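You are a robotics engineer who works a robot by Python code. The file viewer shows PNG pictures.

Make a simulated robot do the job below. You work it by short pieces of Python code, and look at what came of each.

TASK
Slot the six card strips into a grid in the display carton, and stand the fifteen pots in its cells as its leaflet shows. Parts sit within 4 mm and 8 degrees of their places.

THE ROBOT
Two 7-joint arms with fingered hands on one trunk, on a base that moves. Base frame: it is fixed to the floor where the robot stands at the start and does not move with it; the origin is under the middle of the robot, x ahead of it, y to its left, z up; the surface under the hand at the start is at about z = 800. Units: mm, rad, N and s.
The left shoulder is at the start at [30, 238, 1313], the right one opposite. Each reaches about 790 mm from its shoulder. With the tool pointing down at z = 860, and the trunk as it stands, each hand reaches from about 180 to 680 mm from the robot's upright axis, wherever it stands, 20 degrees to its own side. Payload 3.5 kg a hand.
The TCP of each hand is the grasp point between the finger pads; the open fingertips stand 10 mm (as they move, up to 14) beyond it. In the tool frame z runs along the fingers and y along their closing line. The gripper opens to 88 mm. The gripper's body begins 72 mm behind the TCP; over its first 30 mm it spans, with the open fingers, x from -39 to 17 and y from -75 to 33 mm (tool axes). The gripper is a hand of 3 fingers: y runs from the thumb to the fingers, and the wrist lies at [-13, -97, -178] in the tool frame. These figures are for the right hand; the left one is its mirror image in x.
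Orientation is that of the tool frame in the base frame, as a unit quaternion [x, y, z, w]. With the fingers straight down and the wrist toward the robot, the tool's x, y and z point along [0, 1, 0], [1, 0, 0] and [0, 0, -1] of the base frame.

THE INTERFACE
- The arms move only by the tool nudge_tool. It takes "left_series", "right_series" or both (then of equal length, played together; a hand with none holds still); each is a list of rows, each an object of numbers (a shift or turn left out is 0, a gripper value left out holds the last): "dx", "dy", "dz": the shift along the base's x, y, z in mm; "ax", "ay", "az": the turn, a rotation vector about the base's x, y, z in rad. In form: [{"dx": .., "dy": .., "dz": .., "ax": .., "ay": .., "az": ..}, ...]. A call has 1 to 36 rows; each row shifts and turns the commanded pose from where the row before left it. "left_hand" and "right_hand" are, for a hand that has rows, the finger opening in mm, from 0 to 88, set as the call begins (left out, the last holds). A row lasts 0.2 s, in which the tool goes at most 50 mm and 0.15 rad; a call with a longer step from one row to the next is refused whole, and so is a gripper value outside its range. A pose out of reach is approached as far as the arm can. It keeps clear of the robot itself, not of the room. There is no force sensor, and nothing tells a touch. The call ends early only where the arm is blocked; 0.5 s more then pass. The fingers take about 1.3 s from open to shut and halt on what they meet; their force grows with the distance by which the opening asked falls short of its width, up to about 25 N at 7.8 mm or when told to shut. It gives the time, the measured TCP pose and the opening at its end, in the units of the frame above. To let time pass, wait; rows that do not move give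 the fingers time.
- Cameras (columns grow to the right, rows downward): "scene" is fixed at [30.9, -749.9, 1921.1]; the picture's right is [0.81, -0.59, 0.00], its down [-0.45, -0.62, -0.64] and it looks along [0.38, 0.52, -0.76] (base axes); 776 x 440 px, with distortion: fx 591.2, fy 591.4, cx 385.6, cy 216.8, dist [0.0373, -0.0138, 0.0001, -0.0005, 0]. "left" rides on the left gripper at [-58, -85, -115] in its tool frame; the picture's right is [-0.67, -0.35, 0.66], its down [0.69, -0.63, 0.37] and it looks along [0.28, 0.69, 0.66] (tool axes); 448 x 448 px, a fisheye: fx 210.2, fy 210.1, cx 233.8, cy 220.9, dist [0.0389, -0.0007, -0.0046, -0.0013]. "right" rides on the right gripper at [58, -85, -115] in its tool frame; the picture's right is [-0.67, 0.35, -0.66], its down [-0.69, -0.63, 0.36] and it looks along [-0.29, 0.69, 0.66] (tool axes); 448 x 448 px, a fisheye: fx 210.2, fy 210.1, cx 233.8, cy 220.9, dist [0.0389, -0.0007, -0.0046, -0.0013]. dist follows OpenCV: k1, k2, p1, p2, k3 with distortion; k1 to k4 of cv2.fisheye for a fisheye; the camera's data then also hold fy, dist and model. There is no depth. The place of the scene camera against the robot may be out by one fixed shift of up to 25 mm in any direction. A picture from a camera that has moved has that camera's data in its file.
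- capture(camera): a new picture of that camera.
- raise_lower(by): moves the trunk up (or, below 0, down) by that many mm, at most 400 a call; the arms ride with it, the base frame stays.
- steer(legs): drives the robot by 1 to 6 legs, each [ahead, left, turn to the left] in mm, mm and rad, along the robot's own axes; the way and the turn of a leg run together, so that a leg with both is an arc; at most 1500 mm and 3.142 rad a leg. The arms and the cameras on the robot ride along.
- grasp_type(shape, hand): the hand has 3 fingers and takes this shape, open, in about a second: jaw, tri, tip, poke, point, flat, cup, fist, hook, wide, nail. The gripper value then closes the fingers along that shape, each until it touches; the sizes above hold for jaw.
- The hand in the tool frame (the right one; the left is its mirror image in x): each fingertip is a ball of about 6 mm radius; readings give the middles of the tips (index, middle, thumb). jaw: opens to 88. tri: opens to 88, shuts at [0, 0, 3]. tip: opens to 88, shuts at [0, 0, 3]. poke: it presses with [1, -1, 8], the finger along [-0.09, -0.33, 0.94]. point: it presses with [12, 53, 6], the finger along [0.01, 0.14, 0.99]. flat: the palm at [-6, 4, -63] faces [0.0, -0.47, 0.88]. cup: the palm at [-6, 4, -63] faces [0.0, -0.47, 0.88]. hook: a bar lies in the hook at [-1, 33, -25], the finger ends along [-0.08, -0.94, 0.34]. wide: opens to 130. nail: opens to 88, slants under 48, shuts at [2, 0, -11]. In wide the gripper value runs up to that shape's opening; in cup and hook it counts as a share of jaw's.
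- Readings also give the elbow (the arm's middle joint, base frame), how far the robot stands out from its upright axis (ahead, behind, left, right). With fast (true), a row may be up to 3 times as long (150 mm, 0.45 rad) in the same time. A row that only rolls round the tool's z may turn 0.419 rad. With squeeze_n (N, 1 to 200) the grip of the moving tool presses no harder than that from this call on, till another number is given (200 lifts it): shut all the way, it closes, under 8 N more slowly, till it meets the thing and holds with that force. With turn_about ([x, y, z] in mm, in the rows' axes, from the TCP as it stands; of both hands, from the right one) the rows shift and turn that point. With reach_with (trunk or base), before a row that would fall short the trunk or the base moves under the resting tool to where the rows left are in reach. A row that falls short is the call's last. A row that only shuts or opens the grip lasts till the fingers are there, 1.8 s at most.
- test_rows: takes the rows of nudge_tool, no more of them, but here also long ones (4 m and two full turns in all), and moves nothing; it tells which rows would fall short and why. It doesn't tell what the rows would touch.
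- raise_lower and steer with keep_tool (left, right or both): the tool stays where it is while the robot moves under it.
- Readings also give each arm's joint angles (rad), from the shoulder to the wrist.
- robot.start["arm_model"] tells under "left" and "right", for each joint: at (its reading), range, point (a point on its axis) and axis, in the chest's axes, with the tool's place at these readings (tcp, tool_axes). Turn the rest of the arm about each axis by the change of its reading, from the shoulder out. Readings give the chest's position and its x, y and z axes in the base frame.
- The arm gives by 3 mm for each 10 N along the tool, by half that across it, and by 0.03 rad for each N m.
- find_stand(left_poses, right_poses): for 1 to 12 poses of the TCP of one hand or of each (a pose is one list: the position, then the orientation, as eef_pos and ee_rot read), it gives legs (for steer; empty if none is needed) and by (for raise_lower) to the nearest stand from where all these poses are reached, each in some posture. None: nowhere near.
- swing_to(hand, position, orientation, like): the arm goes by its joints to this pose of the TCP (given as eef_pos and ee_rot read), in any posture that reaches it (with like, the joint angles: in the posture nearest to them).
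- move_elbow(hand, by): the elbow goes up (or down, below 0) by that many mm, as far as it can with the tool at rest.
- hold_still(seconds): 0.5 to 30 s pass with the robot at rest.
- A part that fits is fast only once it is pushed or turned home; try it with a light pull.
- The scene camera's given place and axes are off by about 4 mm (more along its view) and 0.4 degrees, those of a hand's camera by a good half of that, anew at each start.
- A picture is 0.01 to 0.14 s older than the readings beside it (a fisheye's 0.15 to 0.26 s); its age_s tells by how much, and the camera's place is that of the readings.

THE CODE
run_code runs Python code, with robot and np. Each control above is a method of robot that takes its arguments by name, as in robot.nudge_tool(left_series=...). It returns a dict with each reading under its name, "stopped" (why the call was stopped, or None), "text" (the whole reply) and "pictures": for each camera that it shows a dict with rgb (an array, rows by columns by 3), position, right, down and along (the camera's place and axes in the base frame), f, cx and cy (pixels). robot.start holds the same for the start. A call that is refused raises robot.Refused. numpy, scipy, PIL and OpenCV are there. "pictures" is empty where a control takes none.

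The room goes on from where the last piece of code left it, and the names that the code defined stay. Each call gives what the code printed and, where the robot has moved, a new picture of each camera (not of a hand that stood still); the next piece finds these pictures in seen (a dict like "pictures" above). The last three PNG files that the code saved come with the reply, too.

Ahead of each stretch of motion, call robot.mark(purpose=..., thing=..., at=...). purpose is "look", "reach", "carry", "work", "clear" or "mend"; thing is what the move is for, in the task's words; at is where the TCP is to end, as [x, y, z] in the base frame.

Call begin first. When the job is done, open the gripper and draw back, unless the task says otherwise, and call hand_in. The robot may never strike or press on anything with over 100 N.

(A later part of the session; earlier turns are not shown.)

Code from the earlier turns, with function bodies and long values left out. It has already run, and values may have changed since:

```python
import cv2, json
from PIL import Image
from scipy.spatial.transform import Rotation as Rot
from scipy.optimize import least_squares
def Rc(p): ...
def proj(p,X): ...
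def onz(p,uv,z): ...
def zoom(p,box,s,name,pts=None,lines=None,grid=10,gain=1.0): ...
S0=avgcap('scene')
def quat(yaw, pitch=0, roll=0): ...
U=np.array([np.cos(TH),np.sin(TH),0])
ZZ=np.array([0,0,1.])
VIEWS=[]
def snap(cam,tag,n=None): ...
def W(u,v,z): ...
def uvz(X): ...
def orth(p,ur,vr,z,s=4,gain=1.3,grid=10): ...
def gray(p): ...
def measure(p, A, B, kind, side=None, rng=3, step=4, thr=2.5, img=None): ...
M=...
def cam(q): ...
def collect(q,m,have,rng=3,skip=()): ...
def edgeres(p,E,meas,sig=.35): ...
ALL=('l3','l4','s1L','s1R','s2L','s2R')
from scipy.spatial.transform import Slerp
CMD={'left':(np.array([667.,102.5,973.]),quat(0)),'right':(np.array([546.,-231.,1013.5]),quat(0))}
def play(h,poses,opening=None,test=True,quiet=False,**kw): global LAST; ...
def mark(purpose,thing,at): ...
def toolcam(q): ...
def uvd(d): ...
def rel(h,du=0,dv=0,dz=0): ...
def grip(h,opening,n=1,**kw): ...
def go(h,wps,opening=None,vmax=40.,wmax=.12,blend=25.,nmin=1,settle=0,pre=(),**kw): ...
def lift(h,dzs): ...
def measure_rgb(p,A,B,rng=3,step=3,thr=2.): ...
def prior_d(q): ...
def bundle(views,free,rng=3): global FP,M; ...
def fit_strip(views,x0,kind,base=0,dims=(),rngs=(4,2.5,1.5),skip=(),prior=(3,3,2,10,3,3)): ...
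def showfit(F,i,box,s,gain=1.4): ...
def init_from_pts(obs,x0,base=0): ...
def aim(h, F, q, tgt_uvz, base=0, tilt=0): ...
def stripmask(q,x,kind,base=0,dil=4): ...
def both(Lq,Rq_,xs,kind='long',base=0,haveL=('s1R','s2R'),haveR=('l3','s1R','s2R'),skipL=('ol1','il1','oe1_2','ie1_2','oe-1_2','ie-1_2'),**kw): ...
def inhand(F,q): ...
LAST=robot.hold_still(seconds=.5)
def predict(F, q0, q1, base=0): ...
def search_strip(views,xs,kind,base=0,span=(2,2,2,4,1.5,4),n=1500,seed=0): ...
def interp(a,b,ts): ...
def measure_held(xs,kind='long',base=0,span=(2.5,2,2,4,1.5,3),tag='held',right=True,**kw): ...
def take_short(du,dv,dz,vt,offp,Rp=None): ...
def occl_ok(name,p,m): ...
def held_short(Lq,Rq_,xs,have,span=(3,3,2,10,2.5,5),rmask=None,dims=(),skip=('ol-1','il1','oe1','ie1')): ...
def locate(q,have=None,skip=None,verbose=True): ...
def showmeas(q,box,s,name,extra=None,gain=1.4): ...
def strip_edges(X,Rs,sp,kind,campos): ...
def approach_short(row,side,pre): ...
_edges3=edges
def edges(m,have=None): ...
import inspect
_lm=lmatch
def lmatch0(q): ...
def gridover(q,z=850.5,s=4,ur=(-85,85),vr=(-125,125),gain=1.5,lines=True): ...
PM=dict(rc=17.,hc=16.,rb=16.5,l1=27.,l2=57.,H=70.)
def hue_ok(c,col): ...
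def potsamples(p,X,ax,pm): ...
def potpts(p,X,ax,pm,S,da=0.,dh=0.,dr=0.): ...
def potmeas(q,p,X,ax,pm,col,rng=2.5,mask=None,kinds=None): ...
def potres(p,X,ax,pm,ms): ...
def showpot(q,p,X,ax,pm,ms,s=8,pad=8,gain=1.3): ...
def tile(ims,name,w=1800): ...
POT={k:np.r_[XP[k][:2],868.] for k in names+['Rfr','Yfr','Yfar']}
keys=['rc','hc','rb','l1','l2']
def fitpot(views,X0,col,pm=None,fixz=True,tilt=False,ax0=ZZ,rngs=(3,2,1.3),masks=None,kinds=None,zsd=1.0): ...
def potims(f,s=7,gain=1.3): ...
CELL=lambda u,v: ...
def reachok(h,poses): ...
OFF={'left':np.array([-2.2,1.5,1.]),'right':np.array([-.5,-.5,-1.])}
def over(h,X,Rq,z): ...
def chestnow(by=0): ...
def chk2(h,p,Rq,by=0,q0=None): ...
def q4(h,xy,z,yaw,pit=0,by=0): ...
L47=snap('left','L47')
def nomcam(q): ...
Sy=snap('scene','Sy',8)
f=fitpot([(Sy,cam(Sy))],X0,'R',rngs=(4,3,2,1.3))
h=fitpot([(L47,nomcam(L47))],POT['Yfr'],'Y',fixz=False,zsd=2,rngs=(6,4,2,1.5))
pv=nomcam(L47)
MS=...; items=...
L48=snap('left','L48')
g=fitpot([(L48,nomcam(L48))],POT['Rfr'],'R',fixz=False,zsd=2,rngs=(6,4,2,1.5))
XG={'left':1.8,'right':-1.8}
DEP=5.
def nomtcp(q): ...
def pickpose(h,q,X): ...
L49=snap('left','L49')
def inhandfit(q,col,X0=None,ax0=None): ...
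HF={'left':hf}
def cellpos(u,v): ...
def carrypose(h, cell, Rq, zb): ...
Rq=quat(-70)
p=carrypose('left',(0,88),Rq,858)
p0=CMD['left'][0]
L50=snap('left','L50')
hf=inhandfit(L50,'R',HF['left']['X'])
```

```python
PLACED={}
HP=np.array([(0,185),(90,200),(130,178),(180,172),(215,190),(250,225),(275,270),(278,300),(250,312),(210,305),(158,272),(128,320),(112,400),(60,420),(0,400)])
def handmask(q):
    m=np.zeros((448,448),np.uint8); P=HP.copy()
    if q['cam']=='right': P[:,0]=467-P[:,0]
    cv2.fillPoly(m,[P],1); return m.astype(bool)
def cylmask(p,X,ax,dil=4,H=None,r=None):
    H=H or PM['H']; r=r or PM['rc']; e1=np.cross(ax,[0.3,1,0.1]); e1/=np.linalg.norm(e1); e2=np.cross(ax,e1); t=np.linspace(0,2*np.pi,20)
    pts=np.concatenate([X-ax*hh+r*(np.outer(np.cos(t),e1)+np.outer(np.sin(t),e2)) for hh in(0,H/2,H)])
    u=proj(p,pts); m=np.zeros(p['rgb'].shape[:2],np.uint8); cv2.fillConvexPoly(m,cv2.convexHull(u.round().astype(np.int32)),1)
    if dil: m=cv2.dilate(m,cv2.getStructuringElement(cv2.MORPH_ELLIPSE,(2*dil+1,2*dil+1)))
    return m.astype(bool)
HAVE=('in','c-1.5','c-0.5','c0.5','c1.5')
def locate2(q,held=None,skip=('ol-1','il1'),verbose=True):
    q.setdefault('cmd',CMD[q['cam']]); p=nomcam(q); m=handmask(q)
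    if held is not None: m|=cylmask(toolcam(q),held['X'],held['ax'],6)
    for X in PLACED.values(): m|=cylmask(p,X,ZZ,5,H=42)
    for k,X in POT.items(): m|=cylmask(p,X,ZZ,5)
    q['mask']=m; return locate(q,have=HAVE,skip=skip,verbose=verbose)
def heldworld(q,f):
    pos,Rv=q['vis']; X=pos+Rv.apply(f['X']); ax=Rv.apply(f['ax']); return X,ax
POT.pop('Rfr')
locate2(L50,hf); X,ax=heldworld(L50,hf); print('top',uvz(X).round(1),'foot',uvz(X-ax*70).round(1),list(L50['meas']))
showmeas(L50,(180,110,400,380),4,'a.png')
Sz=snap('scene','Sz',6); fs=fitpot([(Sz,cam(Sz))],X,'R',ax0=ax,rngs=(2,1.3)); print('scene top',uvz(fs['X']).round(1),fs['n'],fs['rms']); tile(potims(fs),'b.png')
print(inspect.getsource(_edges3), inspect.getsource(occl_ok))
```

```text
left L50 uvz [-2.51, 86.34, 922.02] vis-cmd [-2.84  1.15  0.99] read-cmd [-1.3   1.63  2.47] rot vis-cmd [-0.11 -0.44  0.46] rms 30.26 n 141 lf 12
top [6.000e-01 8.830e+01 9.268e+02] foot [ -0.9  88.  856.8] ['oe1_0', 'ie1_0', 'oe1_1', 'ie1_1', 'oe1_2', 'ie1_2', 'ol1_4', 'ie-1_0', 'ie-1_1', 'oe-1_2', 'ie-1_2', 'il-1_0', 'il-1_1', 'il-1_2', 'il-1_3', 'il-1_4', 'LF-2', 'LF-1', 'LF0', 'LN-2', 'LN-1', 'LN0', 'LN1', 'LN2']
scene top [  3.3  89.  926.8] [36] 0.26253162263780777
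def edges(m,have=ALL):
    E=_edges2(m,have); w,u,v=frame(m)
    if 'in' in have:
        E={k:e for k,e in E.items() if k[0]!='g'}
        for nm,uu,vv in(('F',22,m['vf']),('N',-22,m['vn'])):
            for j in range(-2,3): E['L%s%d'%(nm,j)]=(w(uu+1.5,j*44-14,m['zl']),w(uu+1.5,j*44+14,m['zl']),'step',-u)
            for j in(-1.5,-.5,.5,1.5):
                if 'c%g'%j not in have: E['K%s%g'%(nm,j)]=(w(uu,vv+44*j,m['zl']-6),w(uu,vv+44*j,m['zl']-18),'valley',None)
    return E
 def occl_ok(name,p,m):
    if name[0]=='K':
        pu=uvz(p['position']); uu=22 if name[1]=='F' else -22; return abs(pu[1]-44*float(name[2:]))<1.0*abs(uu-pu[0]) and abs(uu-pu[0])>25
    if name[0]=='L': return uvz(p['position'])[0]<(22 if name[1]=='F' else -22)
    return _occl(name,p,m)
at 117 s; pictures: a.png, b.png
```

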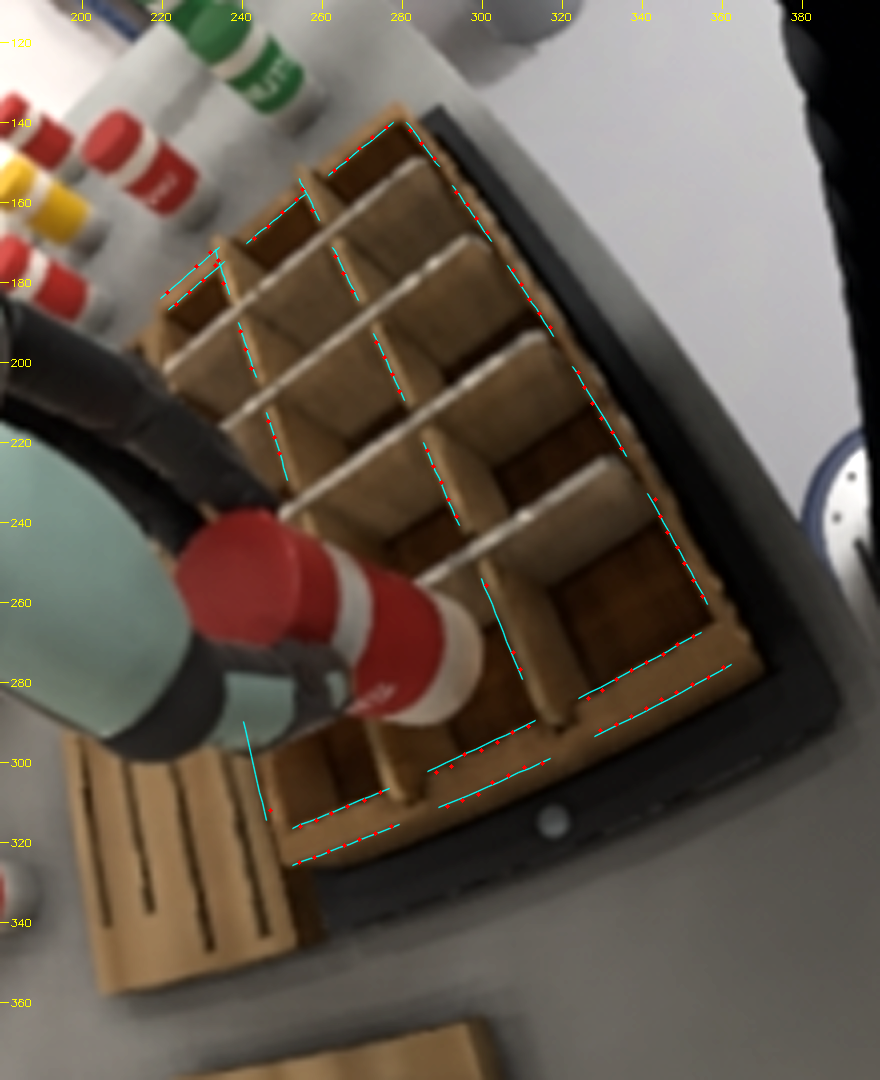

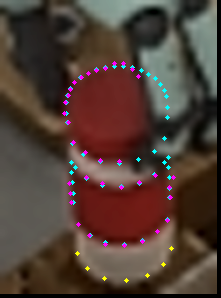

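```python
def lowerrows(h,p,Rq=None):
    p0,R0_=CMD[h]; Rq=Rq or R0_; sl=Slerp([0,1],Rot.concatenate([R0_,Rq]))
    return [(np.r_[p0[:2]+(p-p0)[:2]*a,p0[2]+(p-p0)[2]*b],sl(a)) for a,b in((.8,.08),(1,.28),(1,.58),(1,.84),(1,.96),(1,1))]
p=rel('left',0.2,0.2,807-856.8)
mark('carry','red pot',p)
play('left',lowerrows('left',p)+[(p,CMD['left'][1])]*2)
L51=snap('left','L51'); hf=inhandfit(L51,'R',hf['X']); print(hf['X'].round(2),np.degrees(hf['ax'][:2]).round(2),hf['n'],hf['rms'])
lmatch=lambda q:(np.zeros(0,int),_lm(q)[1][:0])
locate2(L51,hf); X,ax=heldworld(L51,hf); print('top',uvz(X).round(1).tolist(),'foot',uvz(X-ax*70).round(1).tolist())
tile([showmeas(L51,(170,90,420,380),3,None)]+potims(hf,7,1.6),'a.png')
```

```text
left cmd [487.6  44.6 871.2] read-cmd [-3.1  1.7  4.2] rot [ 0.04 -0.23  0.15] gap 26.8 tips [[-5.5, 16.7, 4.1], [10.6, 18.5, 2.9], [0.1, -21.1, 2.1]] q [0.763, 0.833, -1.14, 2.168, 1.122, -1.11, 0.511] elbow [384.3, 417.2, 1068.0] chest [147.4, -0.5, 1219.4] t 118.6  
[ 3.94 -0.53 -4.28] [ 0.17 -1.38] [22] 0.2431578677228058
left L51 uvz [-3.01, 87.13, 873.18] vis-cmd [-3.54  1.74  1.95] read-cmd [-2.82  2.12  4.17] rot vis-cmd [ 0.02 -0.19  0.25] rms 1.04 n 97 lf 0
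top [0.7, 88.5, 877.5] foot [1.1, 86.8, 807.5]
at 119 s; pictures: scene, left, a.png
```

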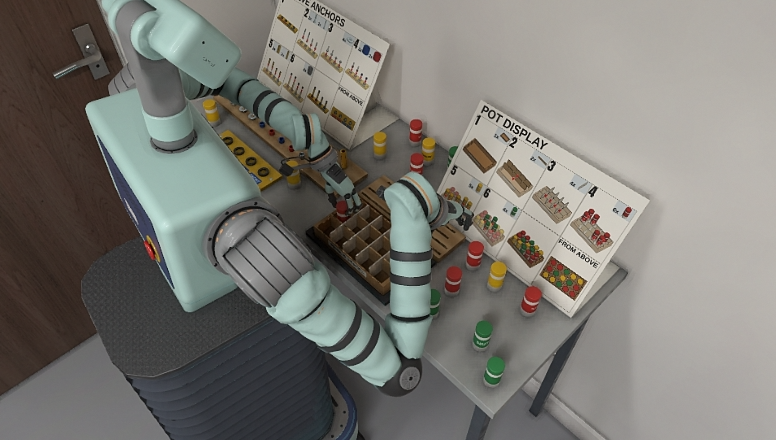

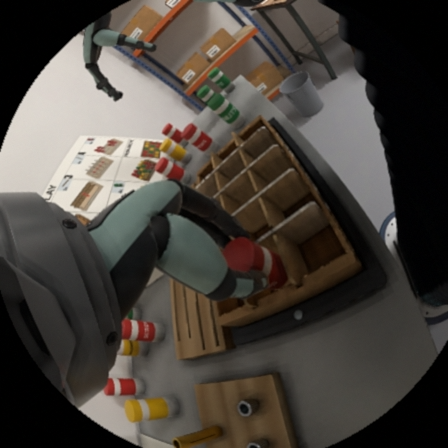

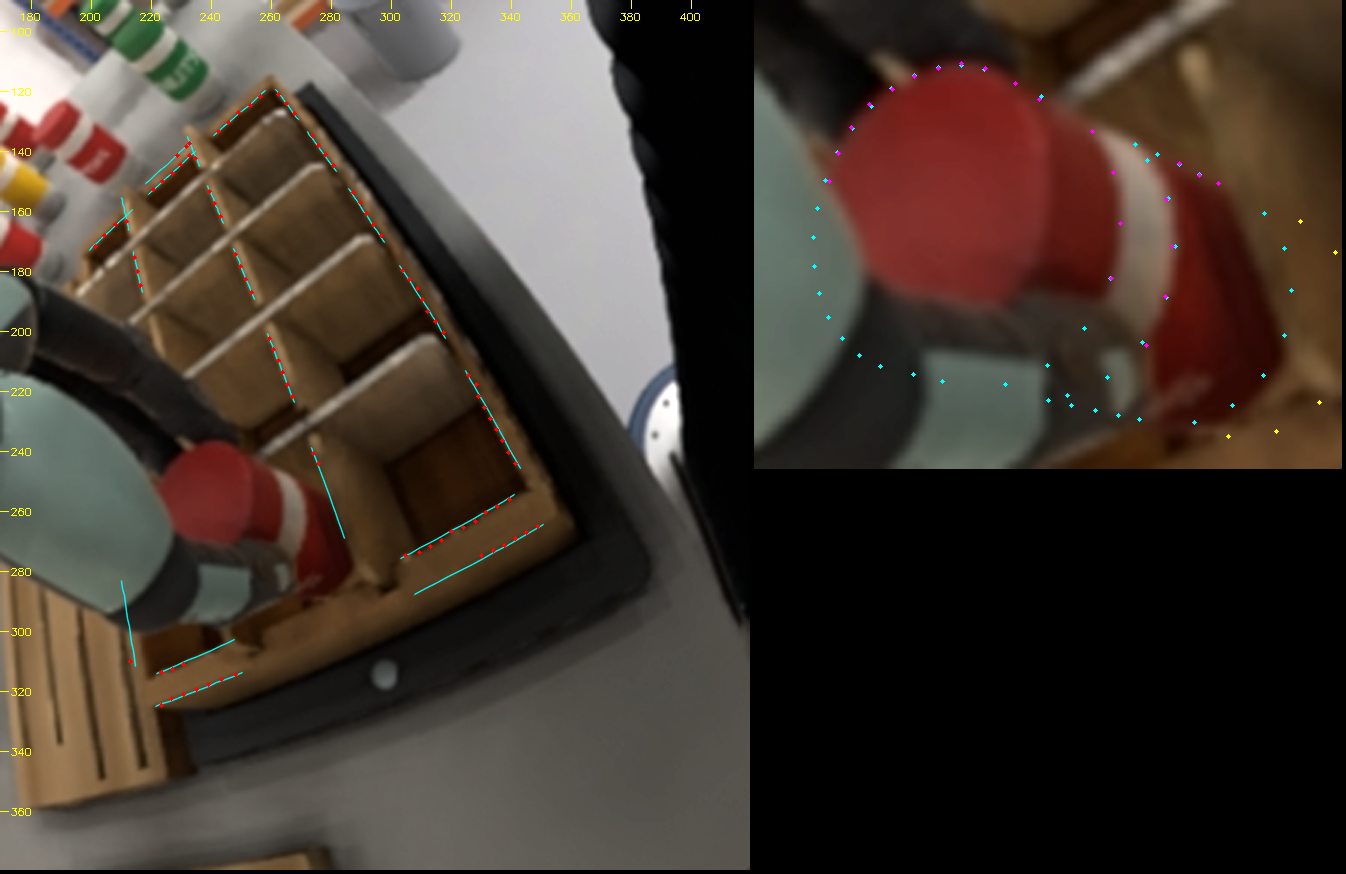

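```python
PLACED[(0,88)]=W(0.9,87.5,877.6); COL={(0,88):'R'}
NV=[52]
def nsnap(h):
    NV[0]+=1; return snap(h,'%s%d'%(h[0].upper(),NV[0]))
CN={'R':'red pot','Y':'yellow pot','G':'green pot'}
def hoverfit(h,k,rngs=(6,4,2,1.5)):
    q=nsnap(h); g=fitpot([(q,nomcam(q))],POT[k],k[0],fixz=False,zsd=1.5,rngs=rngs); g['q']=q
    print(k,'hand',g['X'].round(1),'d',(g['X']-POT[k]).round(1),g['n'],'rms %.2f'%g['rms']); return g
Rq=quat(-37); p=over('left',POT['Rb2'],Rq,896)
mark('reach','red pot',np.r_[POT['Rb2'][:2],866])
go('left',[(rel('left',du=8,dz=42),CMD['left'][1]),(p+ZZ*14,Rq),(p,Rq)],opening=50,pre=lift('left',[1,2.5,12,30]),settle=3,wmax=.14,vmax=44)
g=hoverfit('left','Rb2')
def scenecheck(show=True):
    q=snap('scene','S',6); p=cam(q); ims=[]
    for c,X in PLACED.items():
        f=fitpot([(q,p)],X,COL[c],rngs=(2,1.3),kinds=('top','cb','cs')); print(c,COL[c],(uvz(f['X'])[:2]-c).round(1),f['n'],'%.2f'%f['rms'],end='; '); ims+=potims(f,5)
    print(); return q,ims
q,ims=scenecheck(); tile(potims(g,6)+ims,'a.png')
```

```text
left cmd [732.3  76.3 894.2] read-cmd [-0.5  4.   2.8] rot [0.36 0.05 0.23] gap 49.3 tips [[-4.9, 30.7, 2.5], [9.7, 31.2, 3.1], [-0.4, -31.9, 1.2]] q [1.031, 0.628, -0.997, 1.391, 1.244, -1.065, 0.572] elbow [454.0, 349.8, 1099.0] chest [149.2, -0.0, 1219.1] t 122.0  
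Rb2 hand [731.1  79.6 870. ] d [ 0.1  0.6 -1. ] [39] rms 0.15
(0, 88) R [2.4 2.4] [28] 0.19;
at 122 s; pictures: scene, left, a.png
```

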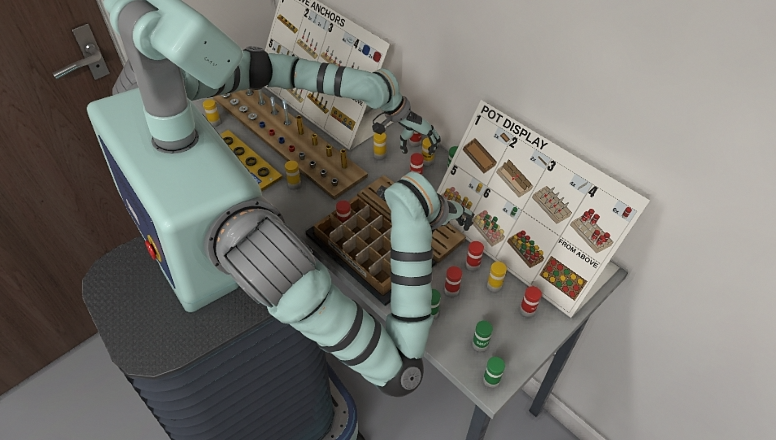

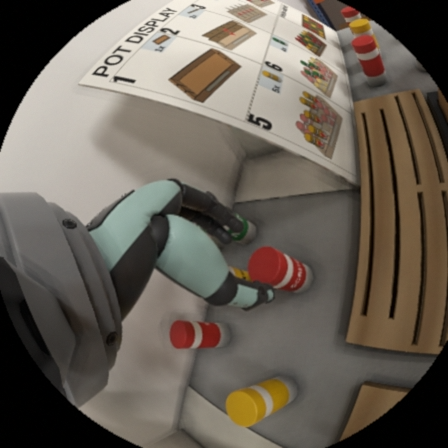

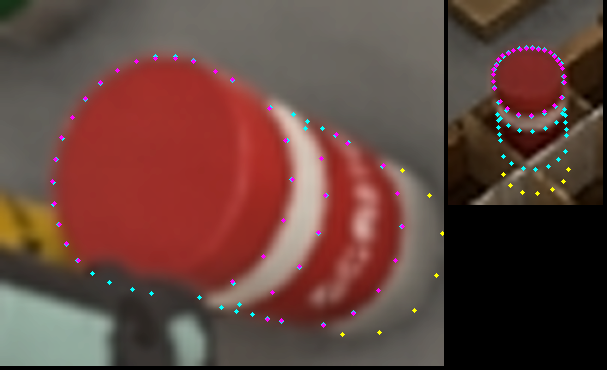

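```python
XG={'left':2.3,'right':-2.3}; YG=-.8
def pickpose(h,q,X):
    pos,Rv=nomtcp(q); want=X-ZZ*DEP-Rv.apply([XG[h],YG,0]); return q['cmd'][0]+(want-pos)
def inhand2(h,col,X0=None,ax0=None,q=None):
    q=q or nsnap(h); f=inhandfit(q,col,X0,ax0); f['q']=q; f['col']=col
    print(' in hand',f['X'].round(1),'tilt',np.degrees(f['ax'][:2]).round(1),f['n'],'rms %.2f'%f['rms'],'gap',q['gap']); return f
def pick(h,k,g,zfix=True):
    assert g['n'][0]>=18 and g['rms']<.45 and np.linalg.norm((g['X']-POT[k])[:2])<6,'pot not where expected'
    q=g['q']; X=g['X'].copy(); p=pickpose(h,q,X); p0,Rq=CMD[h]
    mark('reach',CN[k[0]],p)
    play(h,[(np.r_[p0[:2]+(p-p0)[:2]*a,p0[2]+(p-p0)[2]*b],Rq) for a,b in((.7,.3),(1,.75),(1,1))],quiet=True)
    grip(h,0,squeeze_n=8,quiet=True); POT.pop(k)
    f=inhand2(h,k[0]); HF[h]=f
    assert 22<f['q']['gap']<34 and f['n'][0]>=15,'grip doubtful'
    return f
def overcell(h,cell):
    f=inhand2(h,HF[h]['col'],HF[h]['X'],HF[h]['ax']); HF[h]=f; q=f['q']; locate2(q,f); X,ax=heldworld(q,f); f['top']=uvz(X); f['foot']=uvz(X-ax*PM['H'])
    print(' top',(f['top']-np.r_[cell,0]).round(1).tolist(),'foot',(f['foot']-np.r_[cell,0]).round(1).tolist()); return f
def carry(h,cell,Rq,zc=None,via=(),zb=858,vmax=40,wmax=.14,blend=18):
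    p=carrypose(h,cell,Rq,zb); p0,R0_=CMD[h]; zc=zc or p[2]+6
    mark('carry',CN[HF[h]['col']],carrypose(h,cell,Rq,807.5))
    go(h,[(np.r_[p0[:2],zc],R0_)]+[(np.r_[v[0],zc],v[1]) for v in via]+[(np.r_[p[:2],zc],Rq),(p,Rq)],settle=3,wmax=wmax,vmax=vmax,blend=blend)
    return overcell(h,cell)
pick('left','Rb2',g)
OFF['left']=np.array([-2.6,1.2,1.3])
f=carry('left',(44,44),quat(-37))
tile([showmeas(f['q'],(190,130,448,420),3,None)]+potims(f,7,1.6),'a.png')
```

```text
in hand [ 3.  -2.9 -5.8] tilt [ 0.2 -0. ] [28] rms 0.17 gap 28.1
left cmd [539.6   5.1 920.9] read-cmd [-1.3  0.6  1.3] rot [0.1  0.05 0.23] gap 26.5 tips [[-5.2, 16.2, 2.6], [8.8, 17.9, 2.8], [0.8, -22.0, 1.9]] q [0.916, 0.63, -1.114, 2.14, 1.019, -1.597, 1.389] elbow [431.4, 359.0, 1067.0] chest [148.7, -0.2, 1219.1] t 127.1  
 in hand [ 3.5 -1.4 -5.8] tilt [ 1.8 -0. ] [30] rms 0.33 gap 26.5
left L55 uvz [42.8, 39.69, 923.13] vis-cmd [-3.72  0.66  2.18] read-cmd [-1.19  0.77  1.25] rot vis-cmd [ 0.54 -0.36  0.29] rms 0.89 n 169 lf 0
 top [0.2, -0.9, 929.0] foot [-0.8, -1.8, 859.0]
at 127 s; pictures: scene, left, a.png
```

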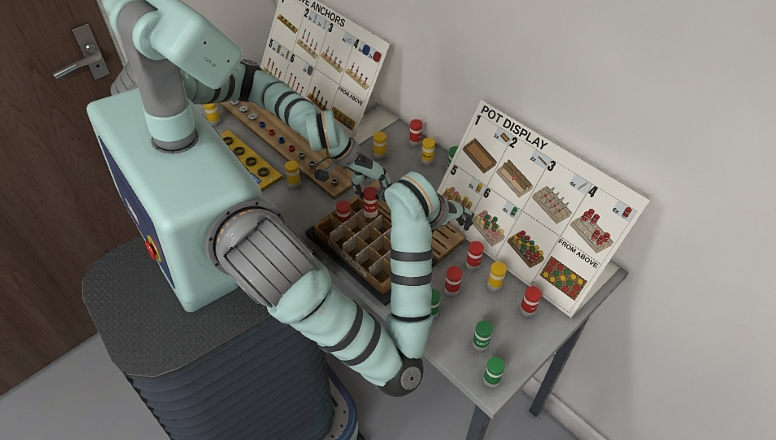

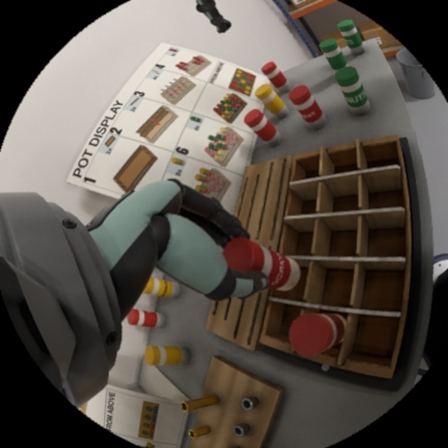

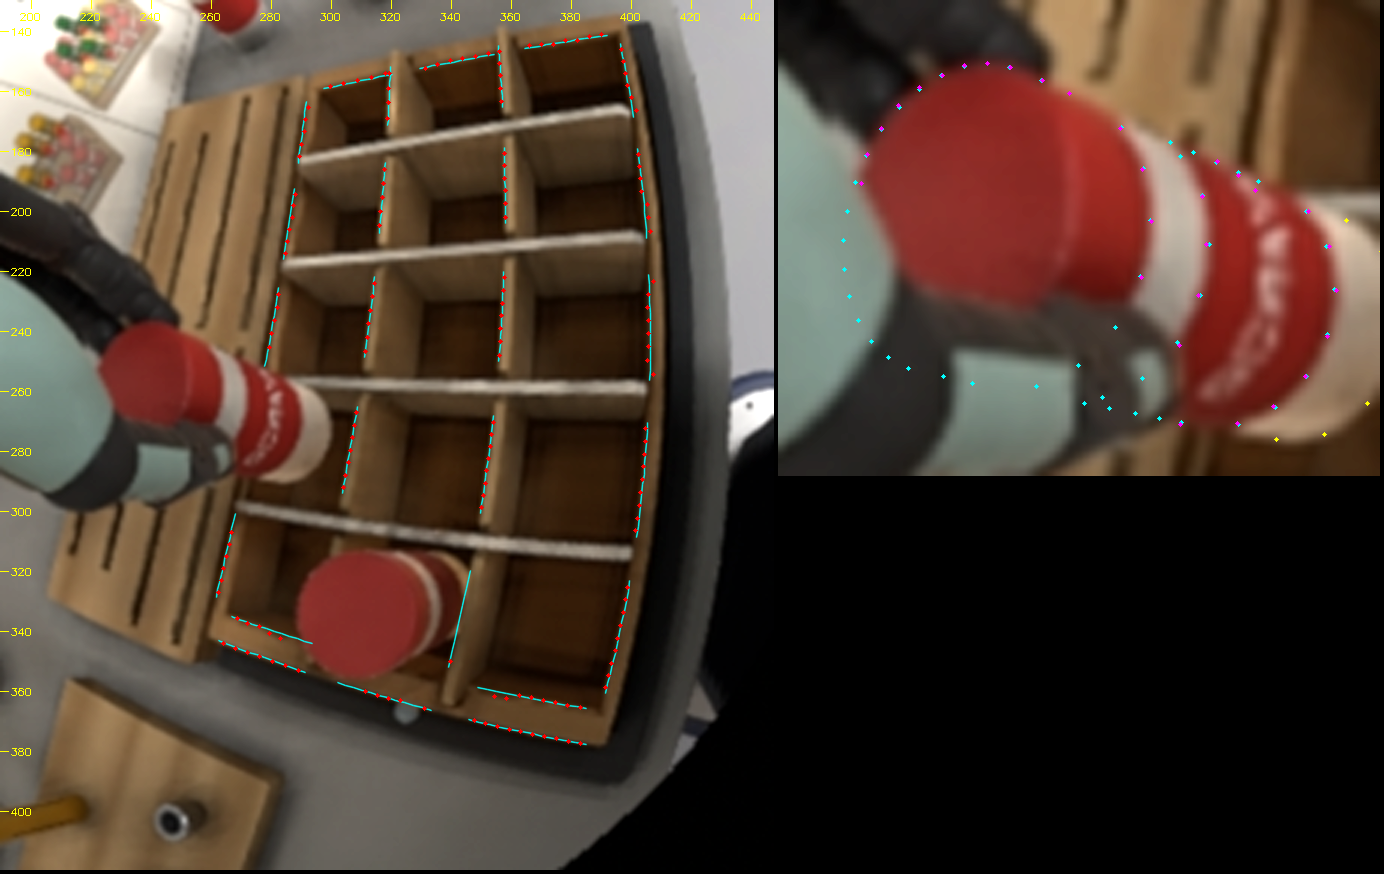

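```python
q=f['q']; p=cam(q); gray(q); p['g']=q['g']; STR={}
for j,v0 in enumerate((-65,-21,23,67)):
    pts=[]
    for u0,u1 in((-58,-27),(-17,17),(27,58)):
        uv=measure(p,W(u0,v0,850.5),W(u1,v0,850.5),'ridge',None,rng=3,thr=1.5)
        pts+=[uvz(onz(p,a,850.5)) for a in uv]
    pts=np.array(pts); c=np.polyfit(pts[:,0],pts[:,1],1); STR[j]=c; print(v0,'v %.2f yaw %.2f'%(c[1],np.degrees(c[0])),len(pts),np.std(pts[:,1]-np.polyval(c,pts[:,0])).round(2))
def placedfit(q,cells=None,kinds=('top','cb','cs'),held=None):
    p=cam(q); out={}; hm=handmask(q) if q['cam']!='scene' else np.zeros(q['rgb'].shape[:2],bool)
    if held is not None: hm=hm|cylmask(toolcam(q),held['X'],held['ax'],2)
    for c in cells or PLACED:
        X=PLACED[c]; m=hm.copy(); d=np.linalg.norm(X-p['position'])
        for c2,X2 in PLACED.items():
            if c2!=c and np.linalg.norm(X2-p['position'])<d: m|=cylmask(p,X2,ZZ,1,H=28)
        g=fitpot([(q,p)],X,COL[c],rngs=(4,2,1.5) if q['cam']!='scene' else (2,1.3),kinds=kinds,masks=[m]); out[c]=g
        print(c,COL[c],(uvz(g['X'])[:2]-c).round(1).tolist(),g['n'],'%.2f'%g['rms'],end='; ')
    print(); return out
placedfit(q)
g=fitpot([(q,cam(q))],PLACED[(0,88)],'R',fixz=False,zsd=3,kinds=('top','cb','cs','l1')); print(uvz(g['X']).round(2).tolist(),g['sd'][:3].round(2))
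def lower(h,cell,aimoff=(0,.3)):
    f=HF[h]; mid=f['foot'][:2]*.6+f['top'][:2]*.4; d=np.array(cell)+aimoff-mid
    assert np.linalg.norm(d)<5 and np.linalg.norm((f['top']-f['foot'])[:2])<5
    p=rel(h,d[0],d[1],807.2-f['foot'][2]); r0=(f['q']['tcp']-CMD[h][0])[2]
    mark('carry',CN[f['col']],p)
    play(h,lowerrows(h,p)+[(p,CMD[h][1])]*2,quiet=True)
    print(' read-cmd z %.1f -> %.1f'%(r0,LAST[h+'_eef_pos'][2]-p[2]))
    g=overcell(h,cell); PLACED[cell]=W(*(g['top'][:2]*.6+g['foot'][:2]*.4),877.8); COL[cell]=g['col']; return g
f=lower('left',(44,44))
tile([showmeas(f['q'],(170,100,448,420),3,None)]+potims(f,7,1.6),'a.png')
```

```text
-65 v -65.97 yaw 1.24 20 0.08
-21 v -21.98 yaw 1.25 22 0.14
23 v 22.02 yaw 1.39 17 0.12
67 v 66.62 yaw 1.62 19 0.12
(0, 88) R [0.8, 0.9] [28] 0.26; 
[-0.0, 88.54, 879.53] [0.27 0.19 0.66]
 read-cmd z 1.3 -> 4.8
 in hand [ 2.7 -1.2 -6.3] tilt [-1.9 -0.8] [22] rms 0.34 gap 27.0
left L56 uvz [42.63, 42.28, 872.84] vis-cmd [-4.28  1.51  3.68] read-cmd [-3.09  1.97  4.83] rot vis-cmd [ 0.38 -0.51  0.23] rms 1.11 n 168 lf 0
 top [-0.4, 1.0, 879.2] foot [2.6, 2.5, 809.2]
at 129 s; pictures: scene, left, a.png
```

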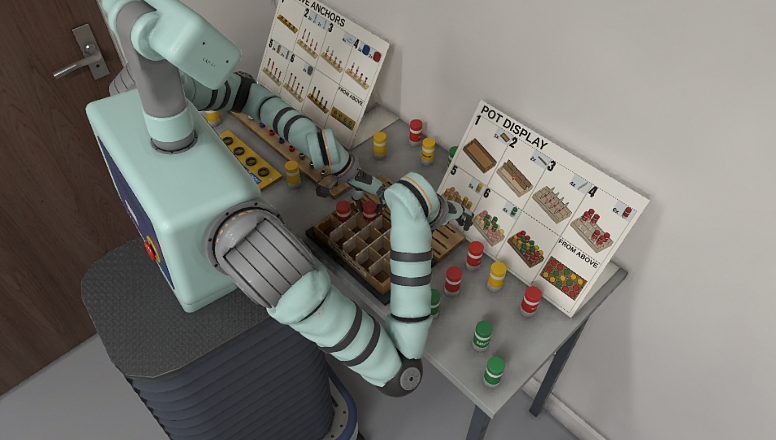

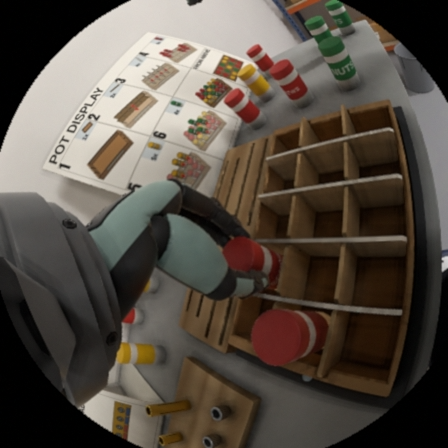

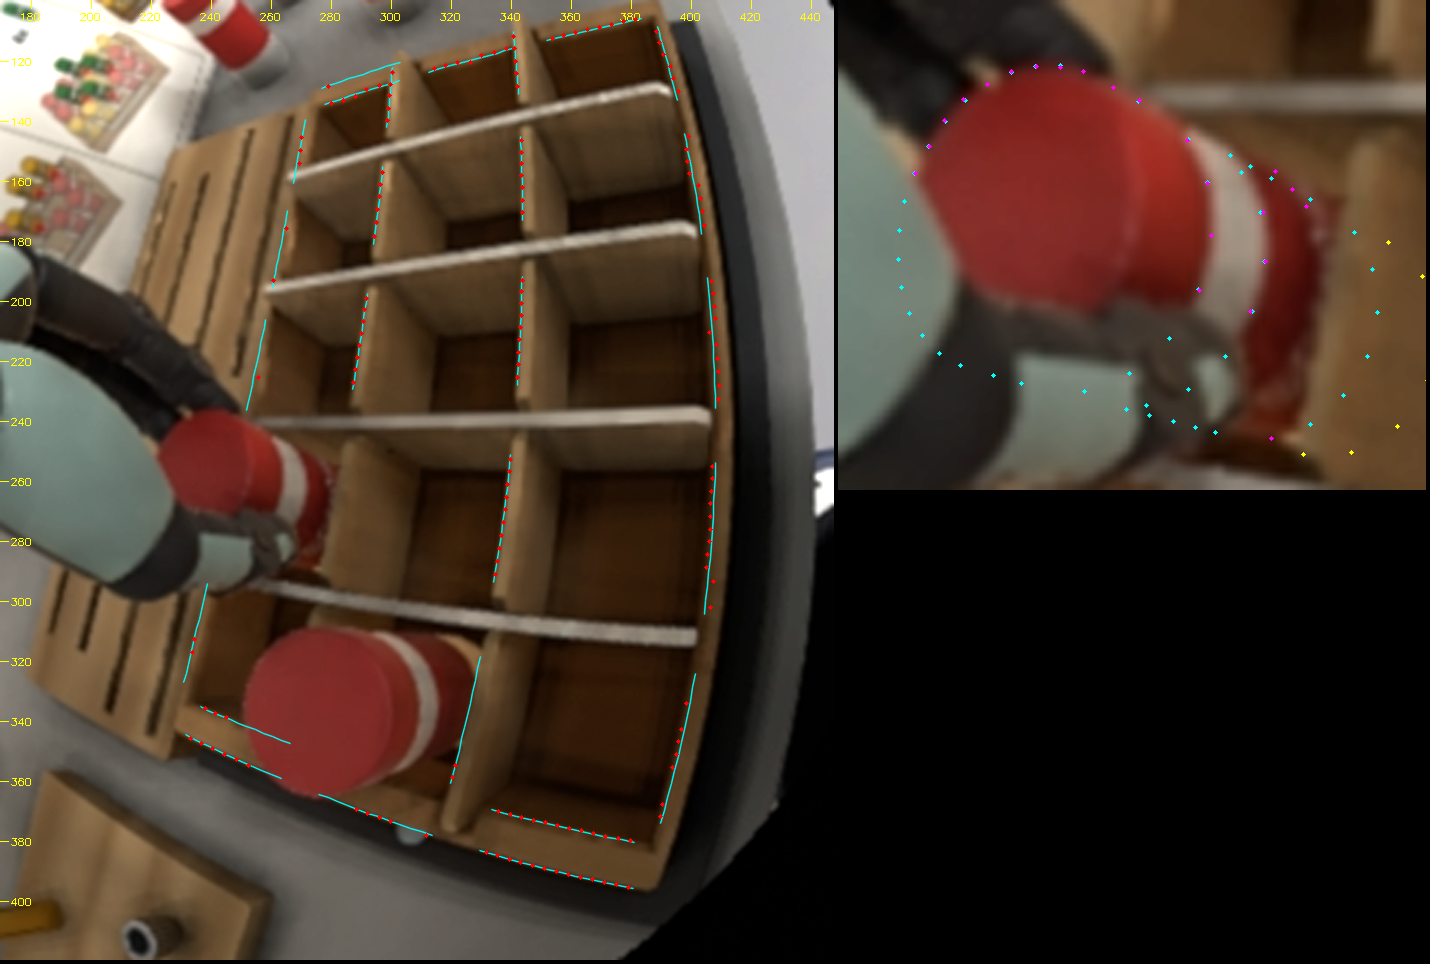

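```python
qs=[v for v in VIEWS if v['tag']=='S'][-1]; qh=[v for v in VIEWS if v['tag']=='L53'][0]
def toolplane(q,pos,Rq,x=0,yr=(-130,100),zr=(-230,30),s=4,gain=1.3):
    p=cam(q); ys=np.arange(yr[0],yr[1],1/s); zs=np.arange(zr[0],zr[1],1/s); Y,Z=np.meshgrid(ys,zs)
    X=pos+Rq.apply(np.c_[np.full(Y.size,x),Y.ravel(),Z.ravel()]); uv=proj(p,X).astype(np.float32)
    im=np.clip(cv2.remap(q['f32'],uv[:,0].reshape(Y.shape),uv[:,1].reshape(Y.shape),cv2.INTER_CUBIC)*gain,0,255).astype(np.uint8).copy()
    for y in range(-120,100,20): xx=int((y-yr[0])*s); cv2.line(im,(xx,0),(xx,im.shape[0]),(255,255,0),1); cv2.putText(im,str(y),(xx+2,12),0,.4,(255,255,0),1)
    for z in range(-220,30,20): yy=int((z-zr[0])*s); cv2.line(im,(0,yy),(10,yy),(255,255,0),1); cv2.putText(im,str(z),(12,yy+4),0,.4,(255,255,0),1)
    return im
pos,Rv=nomtcp(qh); Image.fromarray(toolplane(qs,pos,Rv)).save('a.png')
pn=nomcam(qh); pn['f32']=qh['f32']
a=orth(pn,(170,420),(-60,330),800,s=3,gain=1.5); Image.fromarray(a).save('b.png')
a=orth(dict(cam(S0),f32=S0['f32']),(170,420),(-60,330),800,s=3,gain=1.5); Image.fromarray(a).save('c.png')
for k in('Rb1','Yb2','Gb','Yb1'): 
    g=fitpot([(qh,pn)],POT[k],k[0],fixz=True,rngs=(4,2,1.5)); print(k,uvz(POT[k]).round(1),(g['X']-POT[k]).round(1),g['n'])
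```

```text
Rb1 [336.5 176.7 871. ] [-0.1  0.7 -0. ] [48]
Yb2 [308.4 103.3 871. ] [ 1.1  1.6 -0. ] [6]
Gb [334.6  34.7 871. ] [-0.7  1.  -0. ] [8]
Yb1 [233.  207.3 871. ] [ 0.1  0.3 -0. ] [46]
at 129 s; pictures: a.png, b.png, c.png
```

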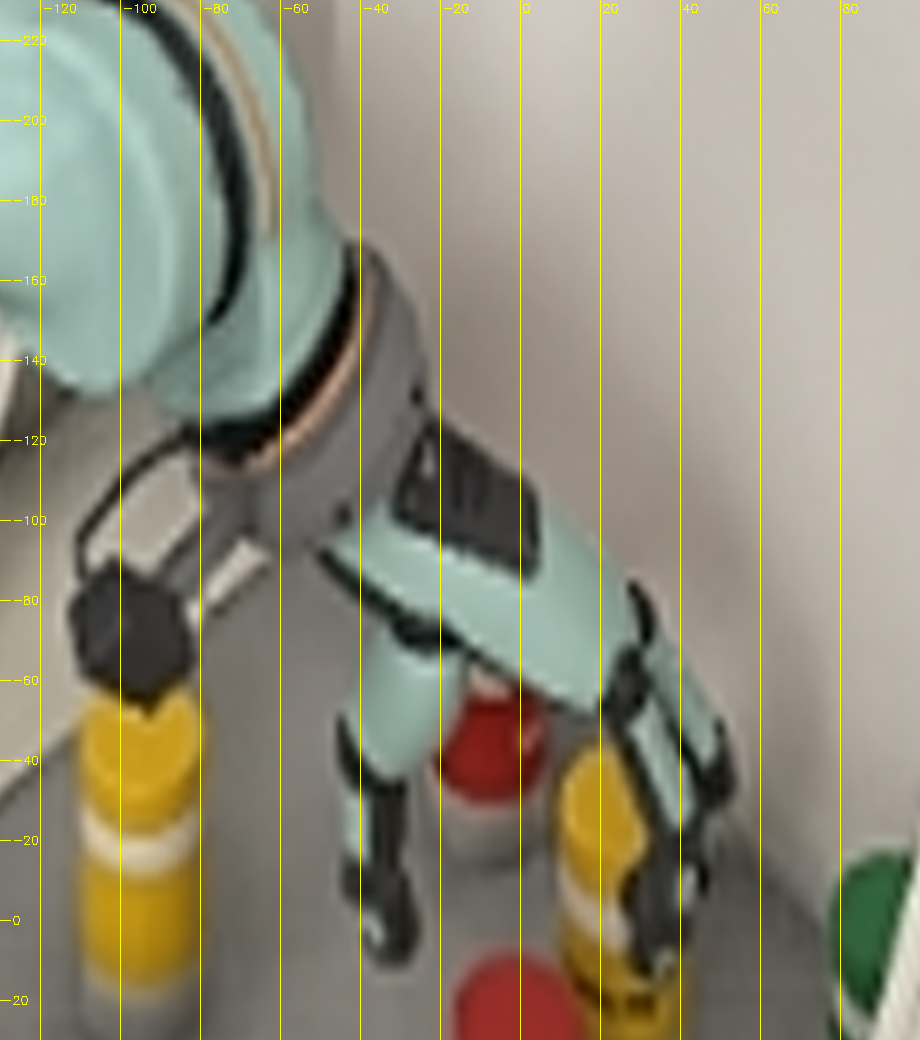

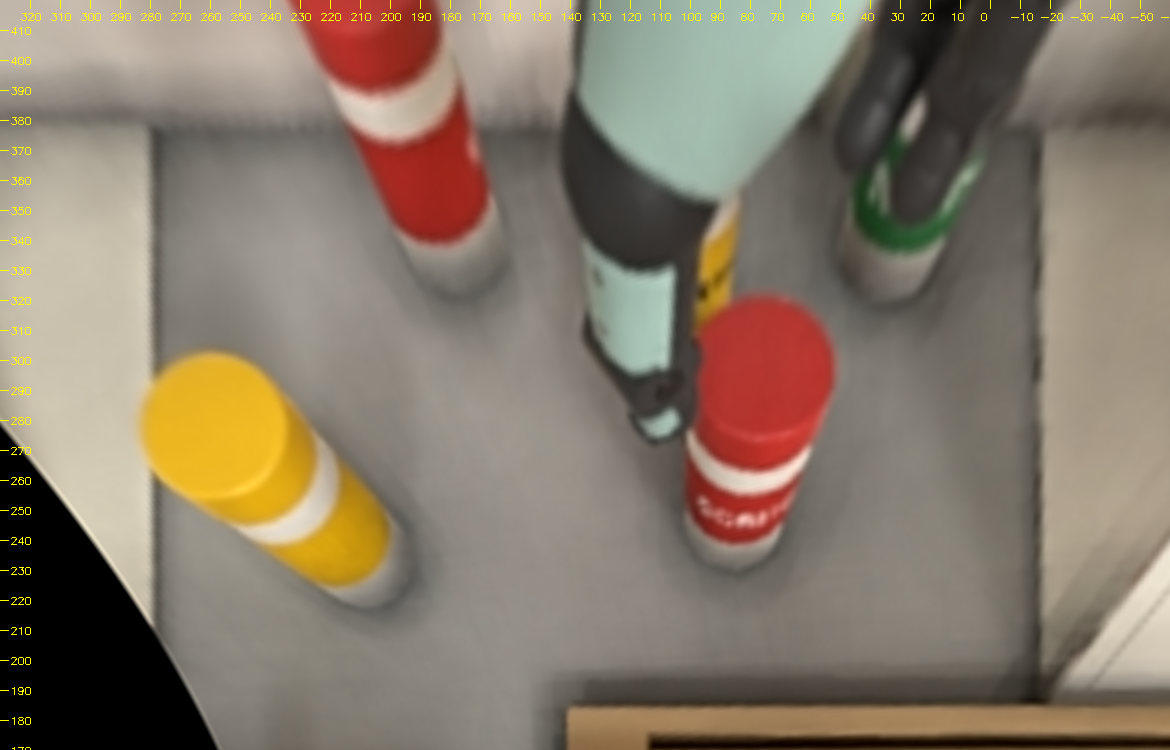

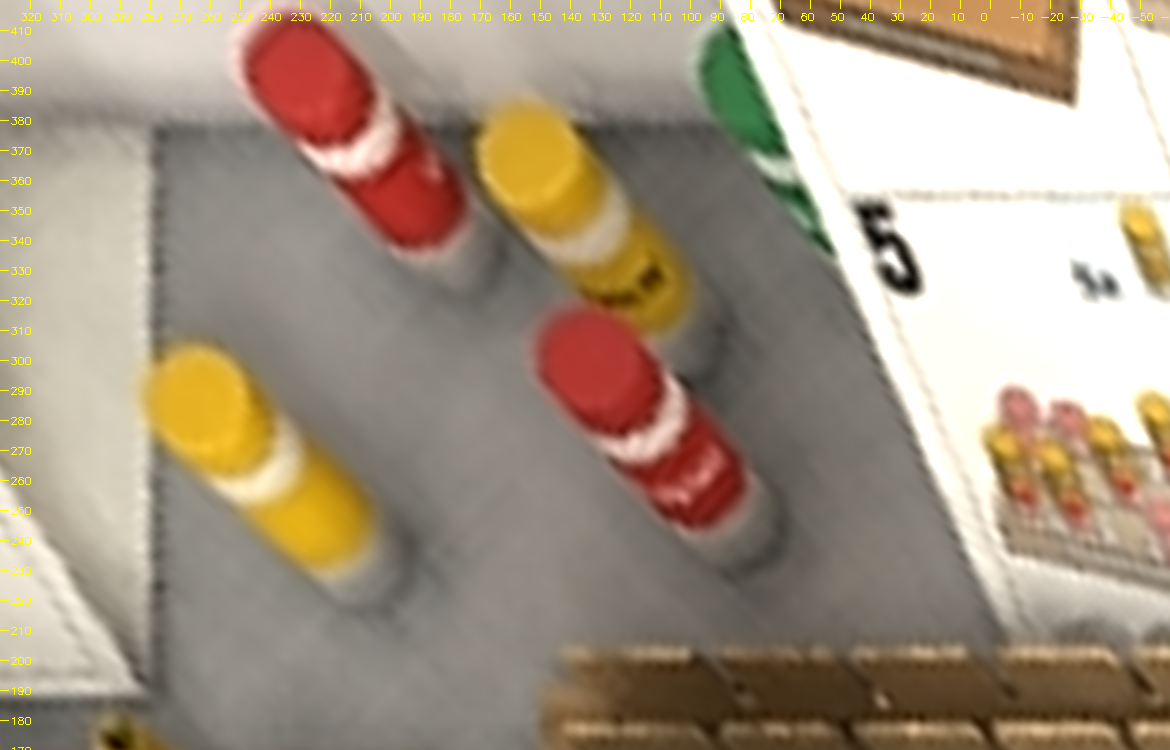

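```python
def gripgeom(h,Rq):
    ax=Rq.inv().apply(ZZ); d=8+21*abs(ax[1])*.45+7*abs(ax[0]); G=np.array([XG[h],YG,3.])
    return G+ax*d,ax        # pot top and axis in the tool
def hoverpose(h,k,Rq,up=30,off=None):
    T,ax=gripgeom(h,Rq); return POT[k]-Rq.apply(T)+ZZ*up-(OFF[h] if off is None else off)
def pickpose(h,q,X):
    pos,Rv=nomtcp(q); T,ax=gripgeom(h,Rv); return q['cmd'][0]+(X-Rv.apply(T)-pos)
def pick(h,k,g):
    assert g['n'][0]>=18 and g['rms']<.45 and np.linalg.norm((g['X']-POT[k])[:2])<6,'pot not where expected'
    q=g['q']; X=g['X'].copy(); p=pickpose(h,q,X); p0,Rq=CMD[h]
    mark('reach',CN[k[0]],p); big=np.linalg.norm((p-p0)[:2])>3
    play(h,[(np.r_[p0[:2]+(p-p0)[:2]*a,p0[2]+(p-p0)[2]*b],Rq) for a,b in(((.7,.12),(1,.35),(1,.75),(1,1)) if big else ((.8,.3),(1,.75),(1,1)))],quiet=True)
    grip(h,0,squeeze_n=8,quiet=True); POT.pop(k)
    f=inhand2(h,k[0],*gripgeom(h,Rq)); HF[h]=f
    assert 22<f['q']['gap']<34 and f['n'][0]>=15,'grip doubtful'
    return f
def cellpos(u,v): return W(u,v+.5*u/44,0)[:2]
def lower(h,cell,aimoff=(0,0)):
    f=HF[h]; mid=f['foot'][:2]*.6+f['top'][:2]*.4; d=np.array(cell)+[0,.5*cell[0]/44]+aimoff-mid
    assert np.linalg.norm(d)<5 and np.linalg.norm((f['top']-f['foot'])[:2])<5
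    p=rel(h,d[0],d[1],808.3-f['foot'][2]); r0=(f['q']['tcp']-CMD[h][0])[2]
    mark('carry',CN[f['col']],p)
    play(h,lowerrows(h,p)+[(p,CMD[h][1])]*2,quiet=True)
    print(' read-cmd z %.1f -> %.1f'%(r0,LAST[h+'_eef_pos'][2]-p[2]))
    g=overcell(h,cell); PLACED[cell]=W(*(g['top'][:2]*.6+g['foot'][:2]*.4),879); COL[cell]=g['col']; return g
for c in PLACED: PLACED[c][2]=879
Rq=quat(35,10); p=hoverpose('left','Rb1',Rq,off=np.array([-.5,2.5,2]))-U*4
print(p,chk2('left',p,Rq)[:2],chk2('left',p-ZZ*30,Rq)[2].round(0))
mark('reach','red pot',p-ZZ*30+U*4)
go('left',[(rel('left',du=8,dv=4,dz=44),CMD['left'][1]),(p+ZZ*16-U*14,Rq),(p,Rq)],opening=41,pre=lift('left',[1,3,12,30]),settle=3,wmax=.14,vmax=44,blend=18)
g=hoverfit('left','Rb1')
q,ims=scenecheck(); tile(potims(g,6)+ims+[zoom(q,(340,60,480,190),6,None)],'a.png')
```

```text
[805.63680622 177.04251222 892.4964659 ] (array([ 1.03544827,  0.38886909, -0.8647941 ,  1.05812044,  0.63902585,
       -1.62863296,  1.91226397]), np.float64(0.1289821964858804)) [[ 186.  173. 1218.]
 [ 203.  237. 1226.]
 [ 277.  255. 1177.]
 [ 459.  272. 1069.]
 [ 544.  235. 1042.]
 [ 695.  115. 1021.]
 [ 728.  138.  983.]]
left cmd [805.6 177.  892.5] read-cmd [-1.7  3.5  2.6] rot [ 0.01 -0.12  0.27] gap 41.3 tips [[-4.5, 25.4, 3.6], [9.1, 26.5, 2.5], [-0.2, -27.9, 2.1]] q [1.051, 0.435, -0.923, 1.11, 0.702, -1.653, 1.962] elbow [462.6, 293.6, 1082.7] chest [147.4, -0.5, 1218.3] t 132.7  
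Rb1 hand [809.6 184.3 868.9] d [ 2.1  2.5 -2.2] [42] rms 0.25
(0, 88) R [1.7 1.5] [28] 0.16; (44, 44) R [1.9 1.4] [28] 0.17;
at 133 s; pictures: scene, left, a.png
```

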